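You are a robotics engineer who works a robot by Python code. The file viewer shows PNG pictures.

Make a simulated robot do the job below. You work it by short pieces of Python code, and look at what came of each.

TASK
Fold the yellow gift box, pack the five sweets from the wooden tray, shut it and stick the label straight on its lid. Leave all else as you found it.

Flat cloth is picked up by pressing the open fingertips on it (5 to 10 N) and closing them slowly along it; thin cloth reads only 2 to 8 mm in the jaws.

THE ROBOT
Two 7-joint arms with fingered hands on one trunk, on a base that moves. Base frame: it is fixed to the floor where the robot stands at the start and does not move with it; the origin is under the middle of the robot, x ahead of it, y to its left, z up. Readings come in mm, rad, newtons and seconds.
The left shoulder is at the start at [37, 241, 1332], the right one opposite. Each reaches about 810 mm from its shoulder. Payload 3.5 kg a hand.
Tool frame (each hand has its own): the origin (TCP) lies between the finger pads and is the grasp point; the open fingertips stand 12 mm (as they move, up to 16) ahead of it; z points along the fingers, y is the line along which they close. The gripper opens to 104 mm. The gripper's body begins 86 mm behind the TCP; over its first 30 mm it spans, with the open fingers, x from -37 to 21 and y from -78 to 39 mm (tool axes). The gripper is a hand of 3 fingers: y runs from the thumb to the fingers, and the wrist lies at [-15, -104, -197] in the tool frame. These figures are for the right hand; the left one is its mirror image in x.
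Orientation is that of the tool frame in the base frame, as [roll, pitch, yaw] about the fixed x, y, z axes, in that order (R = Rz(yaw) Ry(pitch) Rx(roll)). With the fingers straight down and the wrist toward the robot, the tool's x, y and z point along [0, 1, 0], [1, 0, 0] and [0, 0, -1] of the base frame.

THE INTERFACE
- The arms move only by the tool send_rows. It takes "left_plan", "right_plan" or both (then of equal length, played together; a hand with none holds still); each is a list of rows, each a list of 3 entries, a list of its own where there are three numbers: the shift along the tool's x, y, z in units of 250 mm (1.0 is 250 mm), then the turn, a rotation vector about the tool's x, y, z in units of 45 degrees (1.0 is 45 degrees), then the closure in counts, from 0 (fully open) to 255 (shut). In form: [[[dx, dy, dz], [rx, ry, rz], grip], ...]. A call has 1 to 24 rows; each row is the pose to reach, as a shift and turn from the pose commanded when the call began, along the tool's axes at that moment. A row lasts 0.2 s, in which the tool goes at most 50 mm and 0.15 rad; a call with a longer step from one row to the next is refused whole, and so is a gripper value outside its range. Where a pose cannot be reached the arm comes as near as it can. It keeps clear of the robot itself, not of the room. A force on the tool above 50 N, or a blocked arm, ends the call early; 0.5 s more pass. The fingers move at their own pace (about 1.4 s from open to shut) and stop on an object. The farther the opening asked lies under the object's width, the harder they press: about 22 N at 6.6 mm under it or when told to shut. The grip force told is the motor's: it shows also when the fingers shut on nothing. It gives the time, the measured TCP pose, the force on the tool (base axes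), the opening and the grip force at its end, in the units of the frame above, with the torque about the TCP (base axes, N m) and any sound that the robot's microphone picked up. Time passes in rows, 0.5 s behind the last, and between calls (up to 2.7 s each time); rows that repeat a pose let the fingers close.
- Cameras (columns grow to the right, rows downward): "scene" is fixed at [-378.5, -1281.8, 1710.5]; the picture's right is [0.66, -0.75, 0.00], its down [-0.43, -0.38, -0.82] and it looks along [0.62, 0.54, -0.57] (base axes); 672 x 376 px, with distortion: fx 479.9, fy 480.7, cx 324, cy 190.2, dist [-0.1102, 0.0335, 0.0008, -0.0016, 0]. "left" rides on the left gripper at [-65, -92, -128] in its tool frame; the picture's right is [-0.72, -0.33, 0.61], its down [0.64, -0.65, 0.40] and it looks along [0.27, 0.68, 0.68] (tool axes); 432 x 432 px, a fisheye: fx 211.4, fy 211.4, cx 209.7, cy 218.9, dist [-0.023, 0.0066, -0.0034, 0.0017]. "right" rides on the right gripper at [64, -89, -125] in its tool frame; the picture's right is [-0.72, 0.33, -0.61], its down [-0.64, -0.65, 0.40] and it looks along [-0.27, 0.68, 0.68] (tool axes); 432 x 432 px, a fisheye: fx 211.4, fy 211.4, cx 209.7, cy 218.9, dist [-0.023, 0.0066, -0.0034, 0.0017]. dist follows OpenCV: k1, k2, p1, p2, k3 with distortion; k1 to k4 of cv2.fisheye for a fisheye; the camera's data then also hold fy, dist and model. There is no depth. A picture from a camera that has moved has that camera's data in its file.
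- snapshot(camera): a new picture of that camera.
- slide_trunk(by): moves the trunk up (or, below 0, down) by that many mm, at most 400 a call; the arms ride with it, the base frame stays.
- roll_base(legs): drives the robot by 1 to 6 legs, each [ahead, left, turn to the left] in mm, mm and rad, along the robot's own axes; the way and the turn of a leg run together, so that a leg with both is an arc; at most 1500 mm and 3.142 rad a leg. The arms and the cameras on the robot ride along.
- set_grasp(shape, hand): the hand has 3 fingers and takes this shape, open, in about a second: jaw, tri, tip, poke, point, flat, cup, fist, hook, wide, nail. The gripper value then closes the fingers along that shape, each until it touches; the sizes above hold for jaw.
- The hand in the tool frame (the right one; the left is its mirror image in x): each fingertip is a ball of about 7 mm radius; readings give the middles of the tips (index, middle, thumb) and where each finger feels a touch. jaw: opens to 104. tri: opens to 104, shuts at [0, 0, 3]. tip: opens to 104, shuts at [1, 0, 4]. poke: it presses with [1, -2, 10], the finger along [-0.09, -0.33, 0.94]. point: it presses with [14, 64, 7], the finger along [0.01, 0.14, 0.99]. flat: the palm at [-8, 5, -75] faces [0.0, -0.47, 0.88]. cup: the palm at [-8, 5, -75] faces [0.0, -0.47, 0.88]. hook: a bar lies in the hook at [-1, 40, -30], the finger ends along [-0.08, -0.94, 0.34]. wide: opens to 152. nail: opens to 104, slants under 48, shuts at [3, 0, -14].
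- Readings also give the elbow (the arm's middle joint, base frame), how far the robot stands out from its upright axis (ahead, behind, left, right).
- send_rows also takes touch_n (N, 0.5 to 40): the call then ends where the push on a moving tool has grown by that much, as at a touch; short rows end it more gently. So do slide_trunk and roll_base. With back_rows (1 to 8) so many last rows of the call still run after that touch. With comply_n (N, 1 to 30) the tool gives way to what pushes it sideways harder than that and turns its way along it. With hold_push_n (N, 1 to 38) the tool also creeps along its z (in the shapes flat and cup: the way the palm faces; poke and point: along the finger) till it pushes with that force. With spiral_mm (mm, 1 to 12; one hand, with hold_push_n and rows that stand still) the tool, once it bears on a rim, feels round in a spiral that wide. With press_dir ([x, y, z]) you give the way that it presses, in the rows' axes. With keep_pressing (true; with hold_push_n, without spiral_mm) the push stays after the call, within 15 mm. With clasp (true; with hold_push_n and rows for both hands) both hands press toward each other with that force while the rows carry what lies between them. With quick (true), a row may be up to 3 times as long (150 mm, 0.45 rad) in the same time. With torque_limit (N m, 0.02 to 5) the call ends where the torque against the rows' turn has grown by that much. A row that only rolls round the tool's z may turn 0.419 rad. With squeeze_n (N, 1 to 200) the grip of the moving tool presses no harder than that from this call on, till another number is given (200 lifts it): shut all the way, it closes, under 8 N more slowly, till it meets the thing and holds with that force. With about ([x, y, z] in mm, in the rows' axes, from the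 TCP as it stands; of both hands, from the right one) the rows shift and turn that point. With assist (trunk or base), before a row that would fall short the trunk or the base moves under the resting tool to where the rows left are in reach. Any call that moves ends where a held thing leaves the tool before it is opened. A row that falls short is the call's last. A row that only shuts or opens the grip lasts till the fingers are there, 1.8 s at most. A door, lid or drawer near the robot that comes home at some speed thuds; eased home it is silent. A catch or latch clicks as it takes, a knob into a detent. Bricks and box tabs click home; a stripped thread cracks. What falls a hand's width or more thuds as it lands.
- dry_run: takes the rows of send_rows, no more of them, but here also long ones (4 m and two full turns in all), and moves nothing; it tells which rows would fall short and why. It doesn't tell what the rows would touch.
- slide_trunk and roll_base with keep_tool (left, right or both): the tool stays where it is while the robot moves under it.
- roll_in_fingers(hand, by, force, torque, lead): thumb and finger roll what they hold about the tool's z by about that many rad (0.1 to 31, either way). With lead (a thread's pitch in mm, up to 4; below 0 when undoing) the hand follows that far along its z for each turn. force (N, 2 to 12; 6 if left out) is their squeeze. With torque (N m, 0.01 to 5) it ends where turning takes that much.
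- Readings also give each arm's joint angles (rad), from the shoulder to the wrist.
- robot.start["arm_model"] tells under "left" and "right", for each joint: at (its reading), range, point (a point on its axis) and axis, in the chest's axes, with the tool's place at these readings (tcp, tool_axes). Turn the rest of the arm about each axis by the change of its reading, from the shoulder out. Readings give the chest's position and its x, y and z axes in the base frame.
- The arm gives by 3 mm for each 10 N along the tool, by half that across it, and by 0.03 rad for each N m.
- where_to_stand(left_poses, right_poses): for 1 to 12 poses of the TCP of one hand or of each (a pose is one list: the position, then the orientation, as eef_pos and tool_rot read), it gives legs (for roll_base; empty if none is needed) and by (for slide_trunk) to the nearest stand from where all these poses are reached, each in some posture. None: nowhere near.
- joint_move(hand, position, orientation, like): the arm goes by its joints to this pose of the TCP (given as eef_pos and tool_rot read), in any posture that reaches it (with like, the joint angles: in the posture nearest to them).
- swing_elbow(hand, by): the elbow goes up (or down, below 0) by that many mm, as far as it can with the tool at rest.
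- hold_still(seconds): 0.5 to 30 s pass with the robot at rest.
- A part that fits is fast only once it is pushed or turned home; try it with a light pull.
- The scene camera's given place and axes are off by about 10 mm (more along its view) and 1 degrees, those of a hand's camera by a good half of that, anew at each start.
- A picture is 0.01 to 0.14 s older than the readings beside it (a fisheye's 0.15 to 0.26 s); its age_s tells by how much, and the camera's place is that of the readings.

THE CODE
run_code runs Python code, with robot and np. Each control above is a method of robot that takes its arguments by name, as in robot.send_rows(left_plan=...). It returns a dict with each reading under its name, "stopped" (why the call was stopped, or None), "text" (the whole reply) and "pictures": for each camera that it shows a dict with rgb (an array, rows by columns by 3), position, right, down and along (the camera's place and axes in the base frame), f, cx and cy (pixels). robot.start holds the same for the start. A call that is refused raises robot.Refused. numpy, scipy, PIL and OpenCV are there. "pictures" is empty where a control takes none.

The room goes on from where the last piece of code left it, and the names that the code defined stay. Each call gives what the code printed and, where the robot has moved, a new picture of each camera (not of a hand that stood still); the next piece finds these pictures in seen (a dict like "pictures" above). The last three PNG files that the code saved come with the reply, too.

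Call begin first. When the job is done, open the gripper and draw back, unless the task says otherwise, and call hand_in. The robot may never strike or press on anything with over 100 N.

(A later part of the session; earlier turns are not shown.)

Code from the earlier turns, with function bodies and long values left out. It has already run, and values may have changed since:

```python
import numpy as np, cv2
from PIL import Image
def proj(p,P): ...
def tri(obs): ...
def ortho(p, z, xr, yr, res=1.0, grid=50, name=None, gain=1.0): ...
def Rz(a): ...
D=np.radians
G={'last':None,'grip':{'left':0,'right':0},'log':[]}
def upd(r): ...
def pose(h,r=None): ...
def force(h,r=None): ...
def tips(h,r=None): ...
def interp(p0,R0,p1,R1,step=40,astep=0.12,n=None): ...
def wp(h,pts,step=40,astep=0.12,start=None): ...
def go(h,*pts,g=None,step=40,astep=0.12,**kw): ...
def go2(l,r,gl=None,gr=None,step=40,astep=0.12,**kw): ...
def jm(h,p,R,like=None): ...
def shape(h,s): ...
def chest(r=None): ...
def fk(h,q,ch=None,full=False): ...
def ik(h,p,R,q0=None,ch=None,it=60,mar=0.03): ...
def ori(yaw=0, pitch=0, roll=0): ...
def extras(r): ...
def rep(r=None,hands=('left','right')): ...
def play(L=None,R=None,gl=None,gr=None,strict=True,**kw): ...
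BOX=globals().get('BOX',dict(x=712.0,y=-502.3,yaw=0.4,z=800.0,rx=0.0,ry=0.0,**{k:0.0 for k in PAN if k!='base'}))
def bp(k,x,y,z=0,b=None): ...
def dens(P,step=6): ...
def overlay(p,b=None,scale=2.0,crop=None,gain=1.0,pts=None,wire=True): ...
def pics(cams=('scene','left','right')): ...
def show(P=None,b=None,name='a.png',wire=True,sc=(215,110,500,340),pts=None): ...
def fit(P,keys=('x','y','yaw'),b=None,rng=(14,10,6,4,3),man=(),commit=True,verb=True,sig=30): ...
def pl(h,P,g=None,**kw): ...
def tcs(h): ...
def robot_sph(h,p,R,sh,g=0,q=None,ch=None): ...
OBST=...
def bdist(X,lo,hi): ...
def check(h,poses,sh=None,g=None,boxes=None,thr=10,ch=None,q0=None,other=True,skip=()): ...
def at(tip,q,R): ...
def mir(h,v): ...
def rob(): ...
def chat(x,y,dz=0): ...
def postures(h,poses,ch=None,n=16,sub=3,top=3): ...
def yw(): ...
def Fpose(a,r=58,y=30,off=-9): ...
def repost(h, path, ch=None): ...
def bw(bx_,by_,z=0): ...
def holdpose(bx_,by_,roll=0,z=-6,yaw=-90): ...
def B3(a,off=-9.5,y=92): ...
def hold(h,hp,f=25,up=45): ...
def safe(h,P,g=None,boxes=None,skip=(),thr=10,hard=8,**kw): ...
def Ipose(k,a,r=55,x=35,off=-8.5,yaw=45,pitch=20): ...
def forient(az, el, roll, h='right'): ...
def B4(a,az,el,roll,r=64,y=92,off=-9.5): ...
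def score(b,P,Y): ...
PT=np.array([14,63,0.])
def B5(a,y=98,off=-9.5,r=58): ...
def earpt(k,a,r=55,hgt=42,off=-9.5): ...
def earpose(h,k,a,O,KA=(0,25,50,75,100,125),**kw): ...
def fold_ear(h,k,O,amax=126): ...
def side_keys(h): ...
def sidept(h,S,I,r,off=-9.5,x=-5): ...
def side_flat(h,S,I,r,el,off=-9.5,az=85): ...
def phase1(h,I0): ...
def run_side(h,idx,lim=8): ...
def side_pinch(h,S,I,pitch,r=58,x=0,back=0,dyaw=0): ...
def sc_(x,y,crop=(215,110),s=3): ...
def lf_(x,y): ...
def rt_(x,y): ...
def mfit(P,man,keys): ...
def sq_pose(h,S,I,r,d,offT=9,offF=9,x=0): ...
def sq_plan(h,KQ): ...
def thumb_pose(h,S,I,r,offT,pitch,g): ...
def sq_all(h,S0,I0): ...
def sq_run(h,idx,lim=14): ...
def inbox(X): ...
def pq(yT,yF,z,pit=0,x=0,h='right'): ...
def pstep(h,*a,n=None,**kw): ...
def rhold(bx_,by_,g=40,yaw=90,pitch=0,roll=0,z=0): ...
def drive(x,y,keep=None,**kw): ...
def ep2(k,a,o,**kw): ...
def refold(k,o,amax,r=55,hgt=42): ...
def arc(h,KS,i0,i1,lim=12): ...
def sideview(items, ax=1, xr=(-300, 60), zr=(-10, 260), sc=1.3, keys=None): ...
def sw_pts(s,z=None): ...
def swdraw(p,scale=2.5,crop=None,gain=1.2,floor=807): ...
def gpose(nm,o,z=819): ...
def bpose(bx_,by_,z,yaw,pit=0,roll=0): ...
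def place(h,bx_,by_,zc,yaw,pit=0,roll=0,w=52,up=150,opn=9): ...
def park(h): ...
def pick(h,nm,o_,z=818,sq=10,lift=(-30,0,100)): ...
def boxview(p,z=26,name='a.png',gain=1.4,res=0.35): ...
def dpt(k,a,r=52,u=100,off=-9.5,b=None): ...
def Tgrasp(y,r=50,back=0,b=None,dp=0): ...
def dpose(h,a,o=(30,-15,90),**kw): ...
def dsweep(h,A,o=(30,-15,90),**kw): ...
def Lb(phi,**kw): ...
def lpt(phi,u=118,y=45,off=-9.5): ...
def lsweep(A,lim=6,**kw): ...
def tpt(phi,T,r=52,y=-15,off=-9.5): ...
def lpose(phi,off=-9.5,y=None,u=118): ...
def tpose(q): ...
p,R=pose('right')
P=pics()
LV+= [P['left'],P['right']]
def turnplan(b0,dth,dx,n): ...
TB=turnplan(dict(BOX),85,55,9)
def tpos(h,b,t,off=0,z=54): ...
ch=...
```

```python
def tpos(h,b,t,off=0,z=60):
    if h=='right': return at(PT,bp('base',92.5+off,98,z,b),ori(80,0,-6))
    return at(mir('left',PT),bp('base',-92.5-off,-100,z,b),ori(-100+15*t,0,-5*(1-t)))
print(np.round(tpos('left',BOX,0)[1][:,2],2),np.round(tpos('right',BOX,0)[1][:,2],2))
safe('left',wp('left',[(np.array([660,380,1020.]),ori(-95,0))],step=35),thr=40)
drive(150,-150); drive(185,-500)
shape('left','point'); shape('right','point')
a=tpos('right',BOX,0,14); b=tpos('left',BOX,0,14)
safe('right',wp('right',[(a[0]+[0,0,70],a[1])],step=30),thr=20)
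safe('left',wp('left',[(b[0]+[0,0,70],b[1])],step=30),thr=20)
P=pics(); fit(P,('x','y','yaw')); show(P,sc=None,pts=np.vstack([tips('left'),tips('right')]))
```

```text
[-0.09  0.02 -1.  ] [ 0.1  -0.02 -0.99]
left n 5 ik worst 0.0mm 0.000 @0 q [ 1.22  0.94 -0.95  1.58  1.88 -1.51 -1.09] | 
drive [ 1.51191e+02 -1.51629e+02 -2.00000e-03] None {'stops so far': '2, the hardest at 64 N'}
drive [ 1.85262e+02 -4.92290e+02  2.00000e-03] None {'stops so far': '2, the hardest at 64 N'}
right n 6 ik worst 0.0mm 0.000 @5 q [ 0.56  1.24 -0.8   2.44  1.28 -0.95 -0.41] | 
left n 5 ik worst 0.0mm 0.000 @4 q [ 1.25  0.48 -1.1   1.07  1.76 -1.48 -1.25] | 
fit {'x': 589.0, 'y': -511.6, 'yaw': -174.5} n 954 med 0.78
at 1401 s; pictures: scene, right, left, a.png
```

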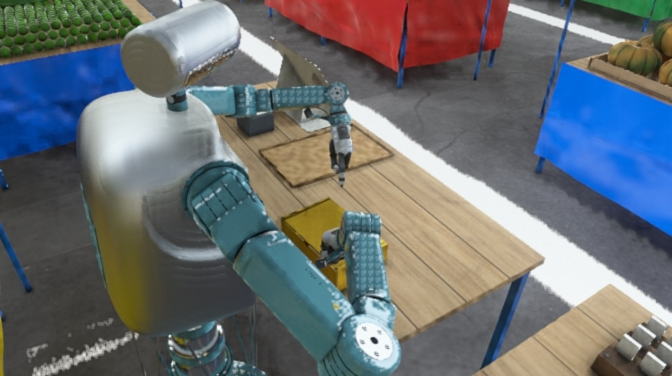

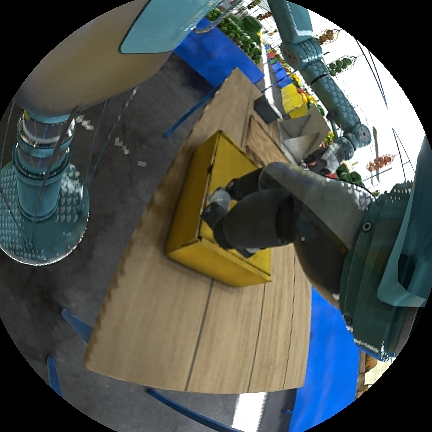

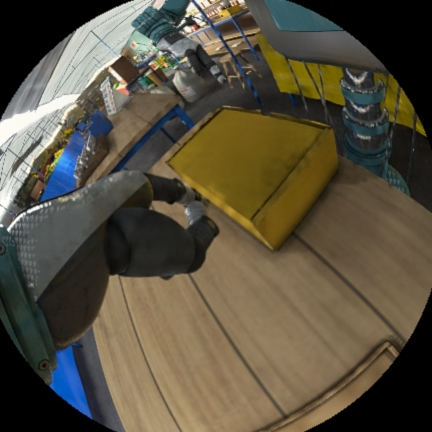

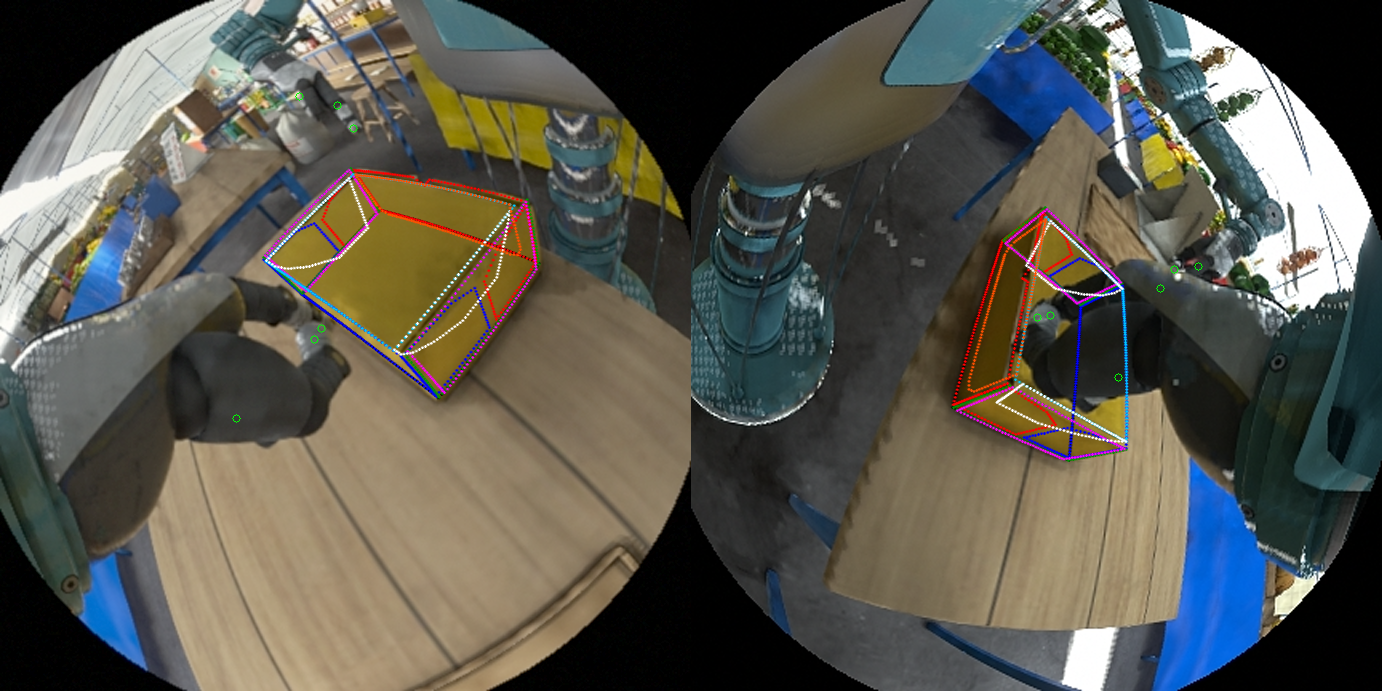

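```python
TB=turnplan(dict(BOX),84.5,55,12)
a=tpos('right',BOX,0,14); b=tpos('left',BOX,0,14)
r=go2([b],[a],step=12,touch_n=3); print(r['stopped'])
def tstep(i0,i1):
    for i in range(i0,i1+1):
        t=i/12; r=play(L=interp(*pose('left'),*tpos('left',TB[i],t),n=3),R=interp(*pose('right'),*tpos('right',TB[i],t),n=3))
        print(i,np.round(force('left'),1),np.round(force('right'),1),tcs('left')[0],tcs('right')[0]); BOX.update(TB[i])
        if max(np.linalg.norm(force('left')),np.linalg.norm(force('right')))>12: break
if not r['stopped']: tstep(0,6)
P=pics(); fit(P,('x','y','yaw'),commit=False); show(P,sc=None,pts=np.vstack([tips('left'),tips('right')])); print(BOX['x'],BOX['y'],BOX['yaw'])
```

```text
None
0 [-0.   0.1  0.2] [ 0.2 -0.5  0. ] None None
1 [1.  0.8 0.1] [-2.6 -1.5 -1. ] [-6.1 -4.4 -2.9] [ 4.9  0.5 16.5]
2 [0.9 0.7 0.1] [-0.5 -0.2  0.4] [-5.4 -3.7 -6.1] [5.4 4.1 2.2]
3 [ 2.6 -0.7 -0.4] [-1.6 -0.2 -0.1] [-5.  -6.  -4.3] [ 5.8  4.5 -2.7]
4 [ 1.1  0.7 -0.2] [-0.4 -0.3 -0.6] [-5.2 -5.8  3.8] [3.9 8.9 4.4]
5 [0.5 0.2 0.9] [-2.1 -1.4  0.5] [-5.3 -5.5  0.9] [3.1 6.2 4.2]
6 [1.3 0.9 0.2] [-0.9 -0.6 -0.7] [-4.8 -6.3  3.1] [4.3 5.8 4.4]
fit {'x': 635.4, 'y': -499.3, 'yaw': -133.2} n 1044 med 0.91
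644.0058090431614 -511.60965528288 -132.26846129376736
at 1411 s; pictures: scene, right, left, a.png
```

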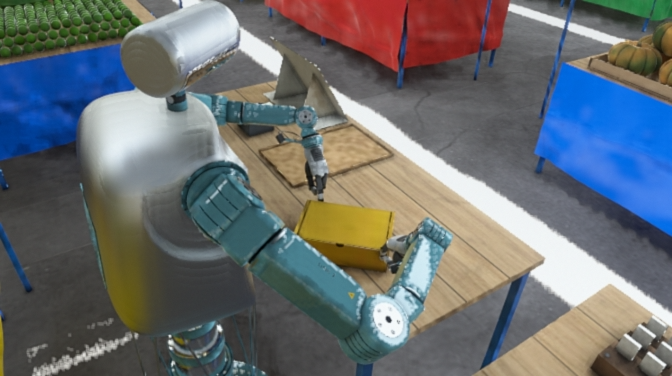

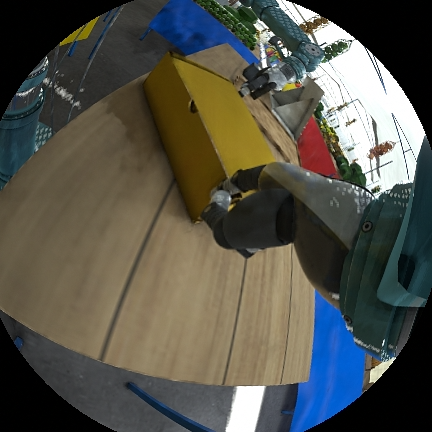

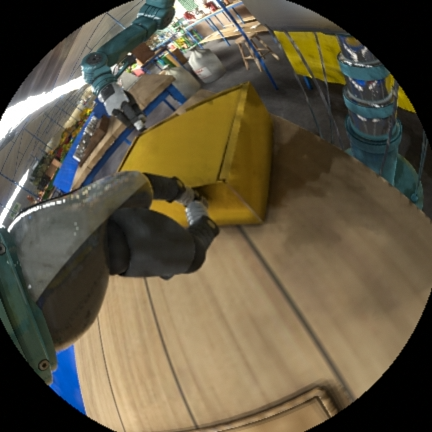

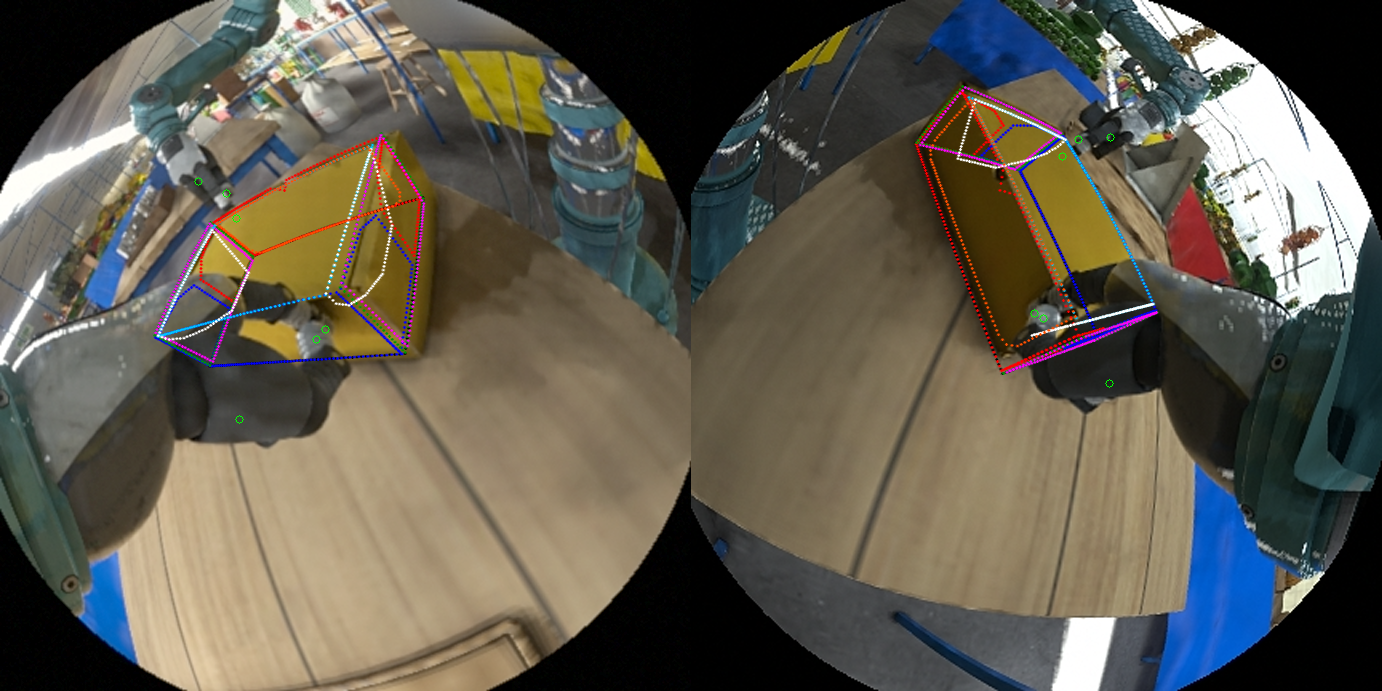

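```python
fit(P,('x','y','yaw')); b0=dict(BOX)
r=go2([tpos('left',b0,.5,5)],[tpos('right',b0,.5,5)],step=6)
for i in range(6,13):
    TB[i]=dict(b0,yaw=b0['yaw']+(-89.5-b0['yaw'])*(i-6)/6)
tstep(6,12)
r=go2([tpos('left',BOX,1,15)],[tpos('right',BOX,1,15)],step=6)
r=go2([pose('left')[0]+[0,30,110]],[pose('right')[0]+[-20,-30,110]],step=25)
P=pics(); fit(P,('x','y','yaw','L')); show(P)
```

```text
fit {'x': 635.4, 'y': -499.3, 'yaw': -133.2} n 1044 med 0.91
6 [ 0.2  0.4 -0.6] [-0.6 -2.4 -0.3] None [2.6 6.1 3.5]
7 [1.5 0.9 1. ] [-0.8 -1.3  1. ] [-5.2 -4.9  3.9] [3.7 6.8 4. ]
8 [0.1 1.  0.4] [-1.4 -1.8 -0.1] [-5.  -5.6  3.6] [4.1 6.4 1.8]
9 [1.7 1.6 1. ] [-0.2 -0.8 -0.7] [-5.8 -5.7  3.2] [4.3 6.3 3.2]
10 [0.9 0.9 0.7] [-0.8 -1.7  0.2] [-4.4 -6.9  2.9] [4.3 6.9 3.6]
11 [ 0.1  2.3 -0.2] [-0.1 -1.7  0.3] [-2.7 -7.4 -2.1] [3.7 5.6 3.1]
12 [0.2 2.  0.9] [-0.2 -1.7  0.3] [ 2.9 -6.6  3.4] [-2.6  6.8  1.9]
fit {'x': 637.6, 'y': -496.9, 'yaw': -90.3, 'L': 89.4} n 1117 med 0.81
at 1423 s; pictures: scene, right, left, a.png, as.png
```

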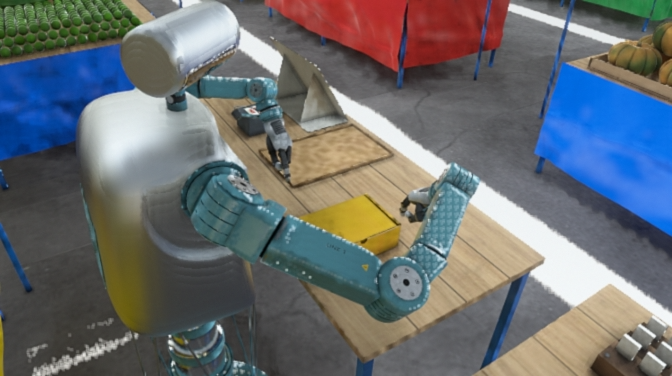

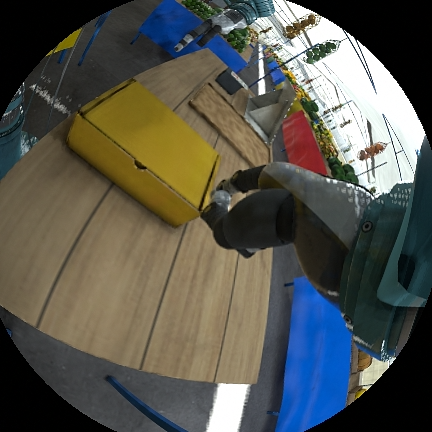

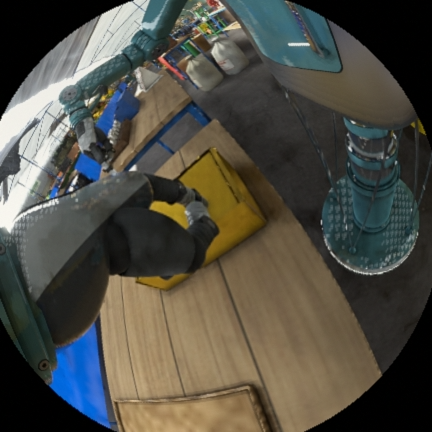

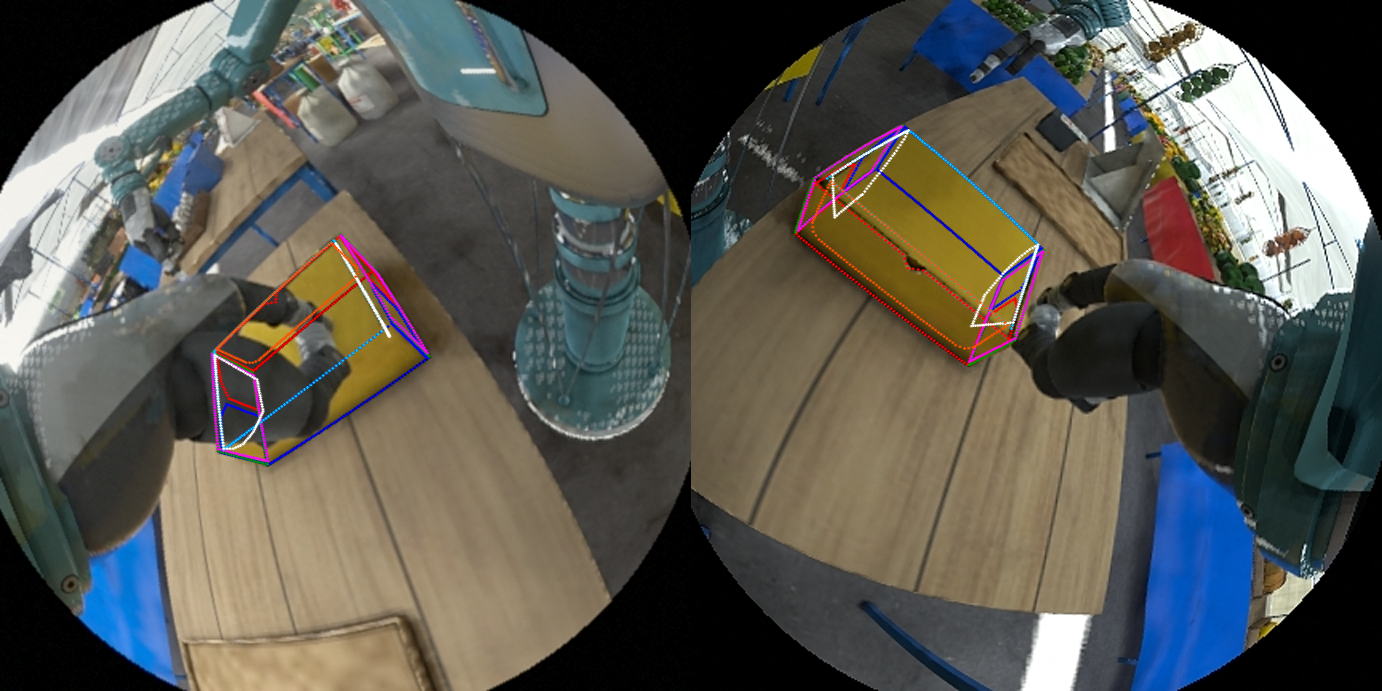

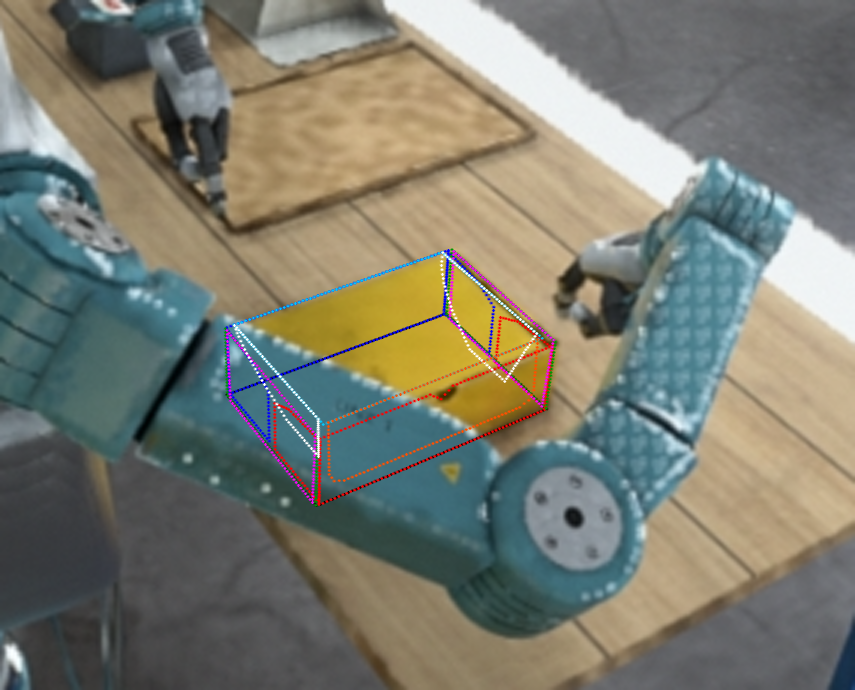

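```python
Image.fromarray(np.hstack([overlay(P['right'],None,4,(55,70,235,240),1.3,None,False),overlay(P['left'],None,4,(120,135,290,305),1.3,None,False)])).save('a.png')
```

```text
at 1423 s; pictures: a.png
```

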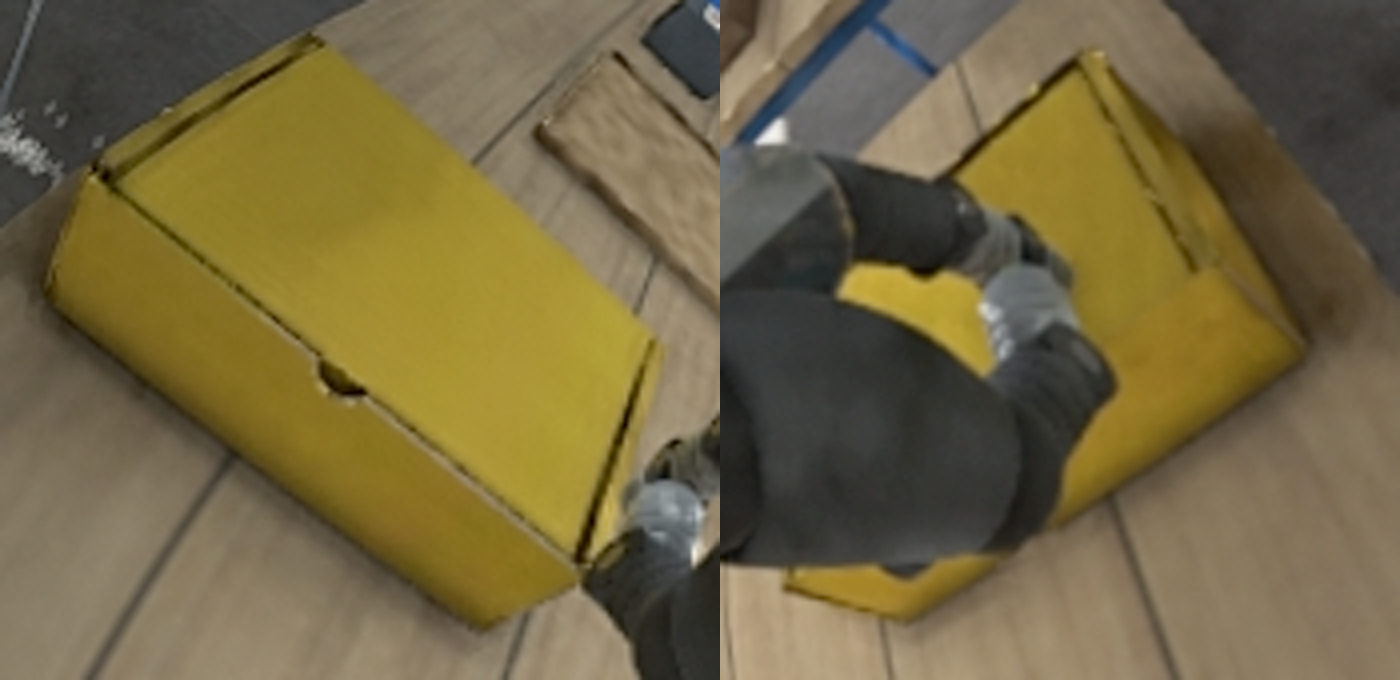

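```python
def chat2(x,y,hd):
    cp,cR=chest(); r=rob(); Rh=Rz(D(hd)-r[2]); return np.array([x,y,0])+Rh@(cp-[r[0],r[1],0]),Rh@cR
LAB=dict(c=np.array([737.6,264.2,874.5]),yaw=2.25,L=114.3,W=77)
def lb(u,v,w=0): return LAB['c']+Rz(D(LAB['yaw']))@np.array([u,v,w],float)
OBST['disp']=((655,205,800),(770,326,874)); OBST['tray']=((640,-187,800),(1070,100,816))
def lgrasp(pit,back=0,u=44,v=-24): 
    R=ori(90+LAB['yaw'],pit); return at((0,0,3),lb(u,v-back),R)
for pit in (60,65):
  for st_ in ((300,250,0),(280,230,15),(260,200,30),(250,150,40)):
    ch=chat2(*st_); ps=[lgrasp(pit,50),lgrasp(pit)]; print(pit,st_,end='')
    q=postures('right',ps,ch,sub=1,top=1)
    if q is not None: check('right',ps,sh='jaw',g=190,ch=ch,q0=q,other=None,thr=25)
```

```text
60 (300, 250, 0)  right mar 0.55 torso 144 [ 0.94  0.34 -1.27  0.58 -0.21  1.45  0.99] -> [ 0.93  0.27 -1.27  0.63 -0.22  1.34  0.99]
right n 2 ik worst 0.1mm 0.000 @1 q [ 0.93  0.27 -1.27  0.63 -0.22  1.34  0.99] | thumb-disp 3@1, index-disp 12@1, body-tray 20@0, middle-disp 22@1, cam-tray 23@0
60 (280, 230, 15)  right mar 0.75 torso 199 [ 0.72  0.7  -1.09  0.97 -0.14  1.26  0.95] -> [ 0.74  0.62 -1.1   0.99 -0.16  1.15  0.95]
right n 2 ik worst 0.0mm 0.000 @1 q [ 0.74  0.62 -1.1   0.99 -0.16  1.15  0.95] | thumb-disp 3@1, index-disp 12@1, body-tray 20@0, middle-disp 22@1, cam-tray 23@0
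60 (260, 200, 30)  right mar 0.83 torso 241 [ 0.39  0.93 -0.8   1.16 -0.03  1.17  0.86] -> [ 0.45  0.85 -0.83  1.19 -0.07  1.06  0.87]
right n 2 ik worst 0.0mm 0.000 @1 q [ 0.45  0.85 -0.83  1.19 -0.07  1.06  0.87] | thumb-disp 3@1, index-disp 12@1, body-tray 20@0, middle-disp 22@1, cam-tray 23@0
60 (250, 150, 40)  right mar 0.92 torso 259 [ 0.18  1.01 -0.65  1.27  0.11  1.09  0.74] -> [ 0.28  0.93 -0.69  1.28  0.06  0.98  0.77]
right n 2 ik worst 0.0mm 0.000 @1 q [ 0.27  0.93 -0.69  1.28  0.06  0.98  0.77] | thumb-disp 3@1, index-disp 12@1, body-tray 20@0, middle-disp 22@1, cam-tray 23@0
65 (300, 250, 0)  right mar 0.16 torso 102 [ 0.9   0.05  0.19  0.2   1.55 -1.8  -2.13] -> [ 0.84 -0.04  0.16  0.32  1.57 -1.72 -2.07]
right n 2 ik worst 0.7mm 0.004 @0 q [ 0.84 -0.04  0.16  0.32  1.57 -1.72 -2.08] | body-tray 1@0, thumb-disp 3@1, fore-tray 6@1, cam-tray 9@0, index-disp 12@1, body-table 17@0, fore-table 22@1, middle-disp 23@1, cam-table 25@0
65 (280, 230, 15)  right mar 0.62 torso 184 [ 0.7   0.63 -1.03  0.84 -0.13  1.38  0.92] -> [ 0.72  0.55 -1.05  0.87 -0.15  1.28  0.91]
right n 2 ik worst 0.1mm 0.000 @1 q [ 0.72  0.55 -1.05  0.87 -0.14  1.28  0.91] | body-tray 1@0, thumb-disp 3@1, fore-tray 6@0, cam-tray 9@0, index-disp 12@1, body-table 17@0, fore-table 22@0, middle-disp 23@1, cam-table 25@0
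65 (260, 200, 30)  right mar 0.72 torso 229 [ 0.41  0.86 -0.8   1.06  0.    1.29  0.82] -> [ 0.46  0.79 -0.83  1.09 -0.03  1.18  0.83]
right n 2 ik worst 0.0mm 0.000 @1 q [ 0.46  0.79 -0.83  1.09 -0.03  1.18  0.83] | body-tray 1@0, thumb-disp 3@1, fore-tray 6@0, cam-tray 9@0, index-disp 12@1, body-table 17@0, fore-table 22@0, middle-disp 23@1, cam-table 25@0
65 (250, 150, 40)  right mar 0.80 torso 243 [ 0.18  0.92 -0.59  1.17  0.07  1.2   0.75] -> [ 0.26  0.85 -0.63  1.19  0.03  1.1   0.76]
right n 2 ik worst 0.0mm 0.000 @1 q [ 0.26  0.85 -0.63  1.19  0.03  1.1   0.76] | body-tray 1@0, thumb-disp 3@1, fore-tray 6@0, cam-tray 9@0, index-disp 12@1, body-table 17@0, fore-table 22@0, middle-disp 23@1, cam-table 25@0
at 1423 s; pictures: none, as the robot has not moved
```

```python
safe('right',wp('right',[(np.array([600,-720,1040.]),ori(70,5))],step=35),thr=30)
safe('left',wp('left',[(np.array([540,-170,1060.]),ori(-70,5))],step=35),thr=30)
shape('right','jaw')
def drive(x,y,keep=None,hd=0,**kw):
    a=rob(); d=Rz(-a[2])[:2,:2]@(np.array([x,y])-a[:2]); dh=D(hd)-a[2]
    k={} if keep is None else {'keep_tool':keep}
    legs=[[float(d[0]),float(d[1]),float(dh)]] if abs(dh)<0.03 else [[float(d[0]),float(d[1]),0.],[0.,0.,float(dh)]]
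    r=upd(robot.roll_base(legs=legs,**k,**kw)); print('drive',np.round(rob(),3).tolist(),r['stopped'],{k:v for k,v in extras(r).items() if 'touch' not in k}); return r
drive(170,-100); drive(200,230,hd=15); rep()
tp=(np.array([690,40,1020.]),ori(70,55))
qq,e,a=ik('right',*tp,q0=[0.72,0.7,-1.09,1.3,-0.14,1.0,0.95]); print(np.round(qq,2),e,a,G['last']['right_joint angles'])
```

```text
right n 4 ik worst 0.0mm 0.000 @3 q [ 0.9   1.14 -0.65  2.07  1.71 -1.21 -0.47] | 
left n 5 ik worst 0.0mm 0.000 @4 q [ 0.87  1.66 -0.76  2.09  2.19 -1.05 -0.93] | 
drive [168.138, -104.047, -0.005] None {'stops so far': '2, the hardest at 64 N'}
drive [197.559, 226.014, 0.268] None {'stops so far': '2, the hardest at 64 N'}
t=1432.3 stop= {'stops so far': '2, the hardest at 64 N'}
  L [ 458.7  635.4 1060.6] z [ 0.05 -0.07 -1.  ] y [ 0.57 -0.82  0.08] F [-1.8 -0.1  0.1] gap 0.0 gf 0.0
  R [ 660.2  118.7 1036.8] z [ 0.01  0.08 -1.  ] y [0.09 0.99 0.08] F [ 1.  -1.2  0.8] gap 99.1 gf 0.1
[ 0.23  1.55 -0.75  1.81  0.47  0.87  0.7 ] 0.007234836285206945 6.789732340222798e-05 [0.887, 1.138, -0.651, 2.073, 1.696, -1.21, -0.464]
at 1432 s; pictures: scene, right, left
```

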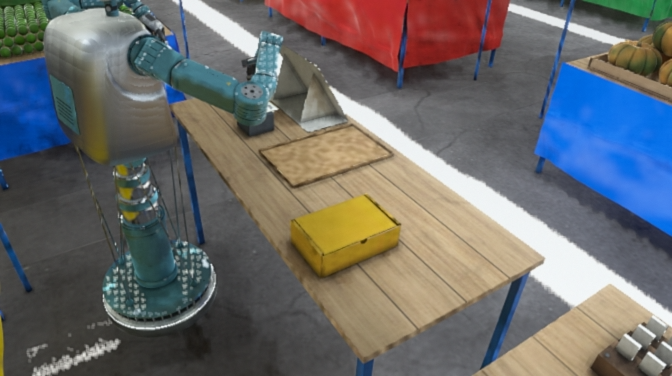

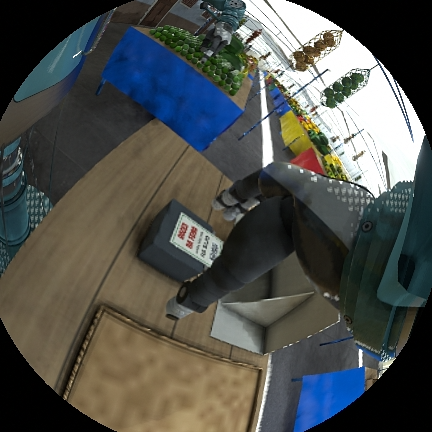

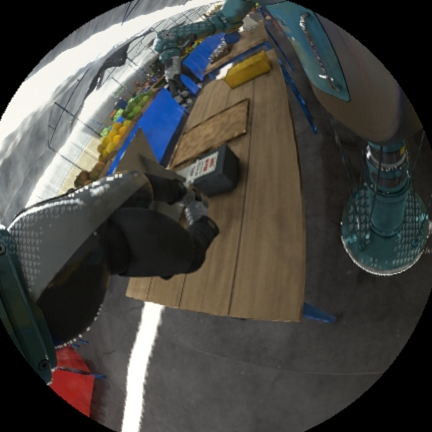

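```python
def jpath(h,q1,sh='jaw',g=0):
    q0=np.array(G['last'][h+'_joint angles']); out={}
    for t in np.linspace(0,1,21):
        q=q0+(np.array(q1)-q0)*t; p,R=fk(h,q)
        for part,S in robot_sph(h,p,R,sh,g,q).items():
            for k,(lo,hi) in OBST.items(): out[k]=min(out.get(k,1e9),(bdist(S[:,:3],lo,hi)-S[:,3]).min())
        if int(round(t*20))%5==0: print(np.round(p),end=' ')
    print({k:round(v) for k,v in out.items()})
safe('right',wp('right',[np.array([640,-20,1040.])],step=35),thr=30)
tp=(np.array([680,20,1030.]),ori(65,55)); qq,e,a=ik('right',*tp,q0=qq); print(np.round(qq,2),e); jpath('right',qq)
```

```text
right n 5 ik worst 0.0mm 0.000 @2 q [ 0.59  1.74 -0.62  2.02  2.3  -0.98 -1.12] | 
[ 0.15  1.7  -0.8   1.9   0.73  0.93  0.49] 0.060787306027152245
[ 641.  -20. 1039.] [ 729.  -52. 1000.] [ 782.  -59. 1002.] [ 771.  -25. 1020.] [ 680.   20. 1030.] {'table': 170, 'table2': 776, 'cans': 878, 'tray': 154, 'disp': 223, 'stand': 111}
at 1434 s; pictures: scene, right
```

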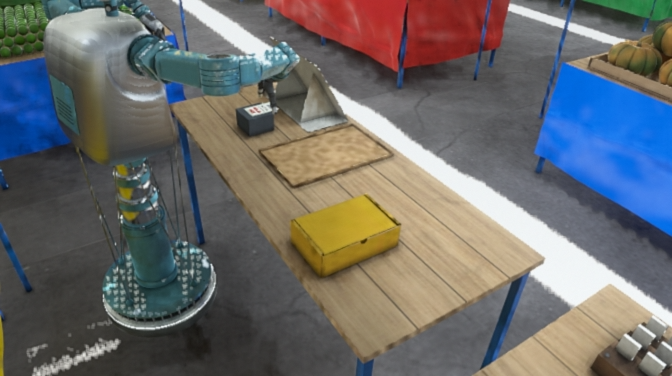

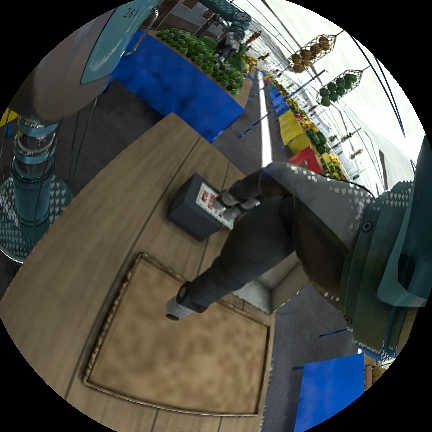

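```python
jm('right',*tp,like=qq); print(G['last']['right_joint angles'])
drive(270,230,hd=15)
pre=lgrasp(60,75)
safe('right',wp('right',[(pre[0]+[-10,-30,80],pre[1]),(pre[0]+[0,0,12],pre[1])],step=25),g=180,thr=30)
safe('left',wp('left',[(np.array([700,480,1000.]),ori(-75,25))],step=30),thr=40)
rep(); P=pics()
def labdraw(p,scale=4,crop=None,gain=1.2,pts=None):
    X=dens(np.array([lb(i*LAB['L']/2,j*LAB['W']/2) for i,j in ((1,1),(1,-1),(-1,-1),(-1,1))]),5)
    if crop is None:
        c=proj(p,X).mean(0); w=int(350/scale); x0=int(np.clip(c[0]-w,0,432-2*w)); y0=int(np.clip(c[1]-w,0,432-2*w)); crop=(x0,y0,x0+2*w,y0+2*w)
    im=overlay(p,None,scale,crop,gain,pts,False)
    for u in (proj(p,X)-crop[:2]+.5)*scale-.5:
        if np.abs(u).max()<5000: cv2.circle(im,(int(round(u[0]*4)),int(round(u[1]*4))),4,(255,0,255),-1,cv2.LINE_AA,2)
    return im
Image.fromarray(np.hstack([labdraw(P['left'],pts=tips('right')),labdraw(P['right'],pts=tips('right'))])).save('a.png')
```

```text
[0.131, 1.695, -0.782, 1.897, 0.74, 0.923, 0.482]
drive [270.167, 229.511, 0.262] None {'stops so far': '2, the hardest at 64 N'}
right n 9 ik worst 0.1mm 0.000 @0 q [ 0.67  0.71 -0.9   0.96 -0.28  1.33  1.05] | 
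left n 8 ik worst 0.0mm 0.000 @7 q [ 0.95  0.76 -0.79  1.57  1.99 -1.2  -1.1 ] | 
t=1442.3 stop= {'stops so far': '2, the hardest at 64 N'}
  L [ 703.5  479.5 1000.5] z [ 0.1  -0.41 -0.91] y [ 0.24 -0.87  0.42] F [ 0.7  0.8 -0.4] gap 0.0 gf 0.1
  R [785.1 165.4 887.7] z [-0.04  0.87 -0.5 ] y [-0.02  0.5   0.87] F [-0.4  0.1 -0.9] gap 32.0 gf 0.2
at 1442 s; pictures: scene, right, left, a.png
```

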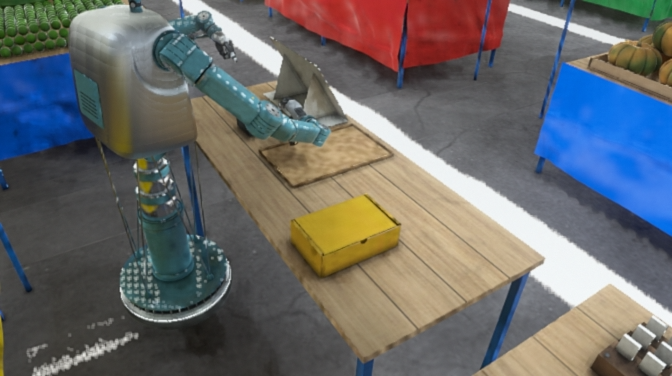

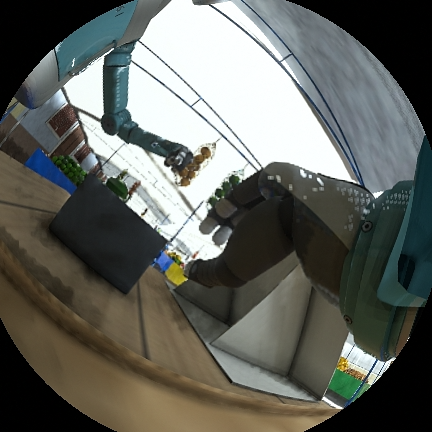

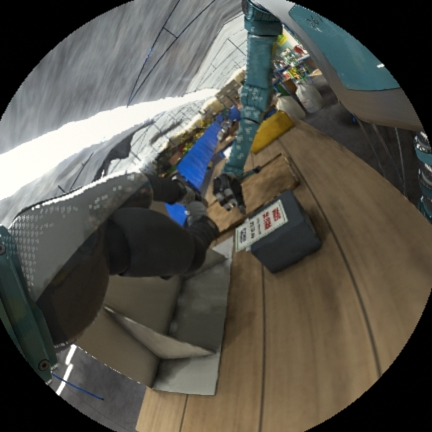

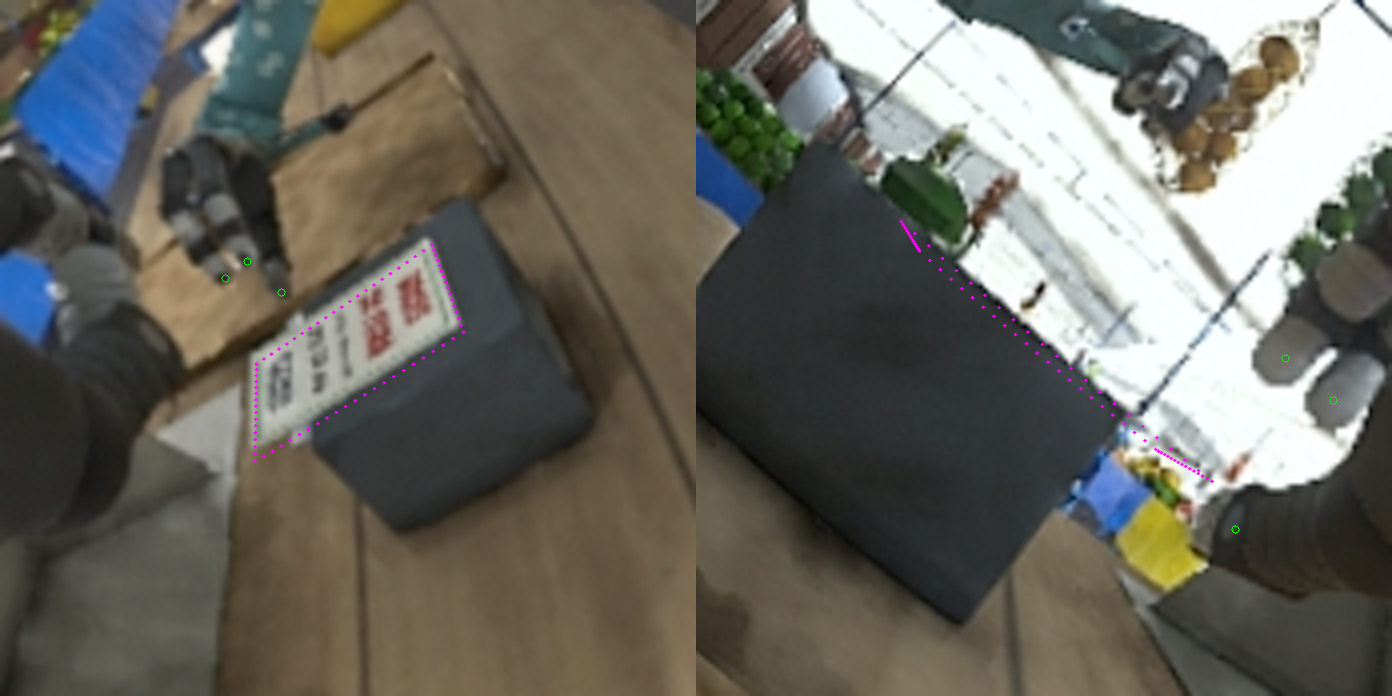

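```python
X=dens(np.array([lb(i*LAB['L']/2,j*LAB['W']/2) for i,j in ((1,1),(1,-1),(-1,-1),(-1,1))]),5)
c=proj(P['left'],X).mean(0); w=int(350/4); x0=int(np.clip(c[0]-w,0,432-2*w)); y0=int(np.clip(c[1]-w,0,432-2*w))
cor={'far-right':((250,354),(796.5,228),(796,229)),'far-left':((251,449),(793,305),(794.5,309)),'near-left':((464,323),(679,300.5),(681,303)),'near-right':((430,237),(682,223.5),(683.5,223))}
for k,(uv,a,b) in cor.items():
    u=(np.array(uv)+.5)/4-.5+[x0,y0]
    print(k,[np.round(v,1) for v in tri([(P['left'],u),(LV[1],proj(LV[1],np.array([*a,875.]))[0]),(LV[0],proj(LV[0],np.array([*b,875.]))[0])])])
print([np.round(p_['position']) for p_ in (LV[0],LV[1],P['left'],P['right'])])
Image.fromarray(overlay(P['right'],None,10,(150,225,215,285),0.8,None,False)).save('a.png')
```

```text
far-right [array([795.7, 226.9, 877.8]), array([2.7, 2.1, 1.7])]
far-left [array([792.5, 303.4, 877.9]), array([2.2, 2.1, 1.7])]
near-left [array([679. , 300. , 876.4]), array([2.7, 0.7, 2.6])]
near-right [array([682.1, 222.7, 876.1]), array([2.3, 1.2, 1.8])]
[array([ 757.,  -75., 1003.]), array([ 677.,  336., 1150.]), array([ 610.,  589., 1081.]), array([729.,  -7., 863.])]
at 1442 s; pictures: a.png
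```

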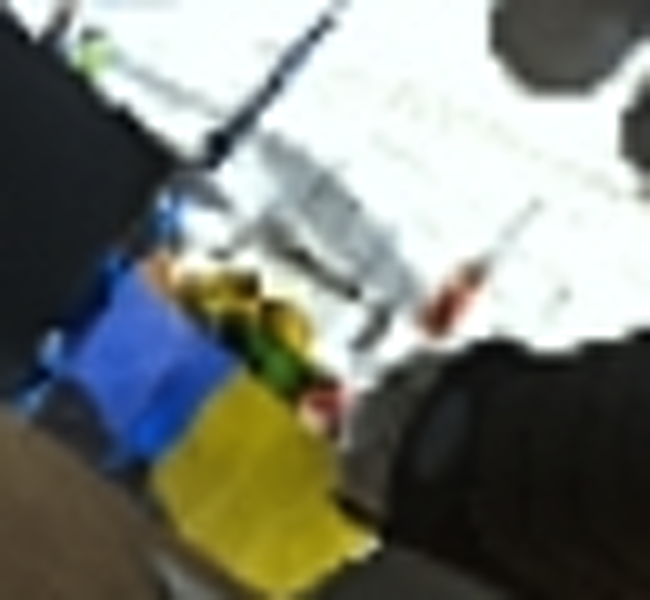

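```python
LAB['c']=np.array([737.3,263.3,876.5])
g1=lgrasp(60,0,u=44.5); g0=lgrasp(60,45,u=44.5)
r=go('right',g0,step=10,touch_n=2); r=go('right',g1,step=4,touch_n=2); print(r['stopped'],tcs('right'),np.round(tips('right'),1).tolist())
P=pics(); Image.fromarray(np.hstack([labdraw(P['left'],5,pts=tips('right')),labdraw(P['right'],5,crop=(120,170,260,310),gain=1.0,pts=tips('right'))])).save('a.png')
```

```text
None [None, None, None] [[773.4, 252.3, 896.0], [789.8, 253.4, 895.9], [780.5, 229.2, 856.6]]
at 1447 s; pictures: scene, right, a.png
```

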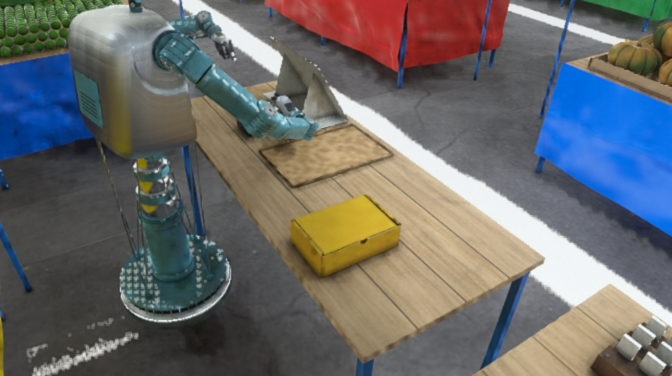

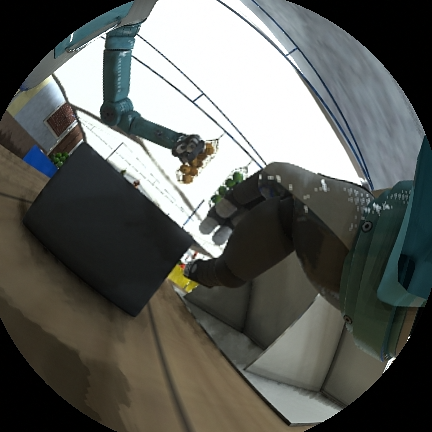

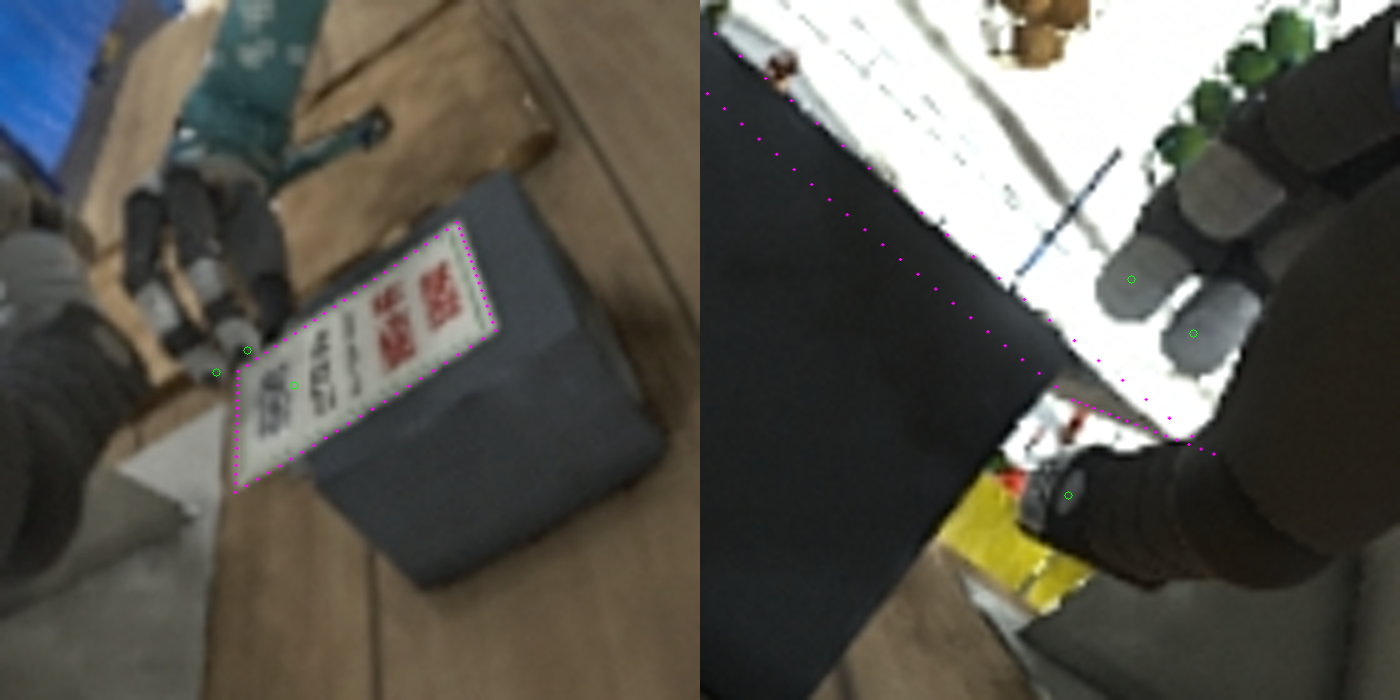

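```python
LAB['c'][2]=875.5
g1=lgrasp(60,0,u=44,v=-21)
go('right',g1,step=3)
r=pl('right',[g1]*8,list(np.linspace(180,236,8)),squeeze_n=6); print(r['right_finger_gap'],tcs('right'),np.round(tips('right'),1).tolist())
P=pics(); a1=np.hstack([labdraw(P['left'],5,pts=tips('right')),labdraw(P['right'],5,crop=(120,170,260,310),gain=1.0,pts=tips('right'))])
r=pl('right',[g1]*6,[246,255,255,255,255,255],squeeze_n=6); rep(hands=['right']); print(tcs('right'),np.round(tips('right'),1).tolist())
P=pics(); Image.fromarray(np.vstack([a1,np.hstack([labdraw(P['left'],5,pts=tips('right')),labdraw(P['right'],5,crop=(120,170,260,310),gain=1.0,pts=tips('right'))])])).save('a.png')
```

```text
8.7 [None, None, None] [[774.6, 250.1, 884.6], [792.2, 250.7, 885.1], [781.9, 238.7, 868.0]]
t=1452.9 stop= {'left_mean force': [0.11, 0.15, -0.14], 'right_mean force': [0.01, -0.13, 0.79], 'right_touch': [[6.7, 3.0, 5.7], [-10.0, 2.2, 6.4], [-0.4, -3.5, -6.4]], 'stops so far': '2, the hardest at 64 N'}
  R [782.9 240.2 879.3] z [-0.04  0.86 -0.5 ] y [-0.03  0.5   0.86] F [ 0.3 -0.2  1.7] gap 1.5 gf 5.8
[array([-0.6, -1.2, -4. ]), array([-1.7, -0.1, -5.6]), array([ 1.6, -4.6,  6.4])] [[776.5, 247.5, 883.0], [794.3, 247.4, 883.6], [782.1, 237.5, 873.1]]
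at 1453 s; pictures: scene, right, a.png
```

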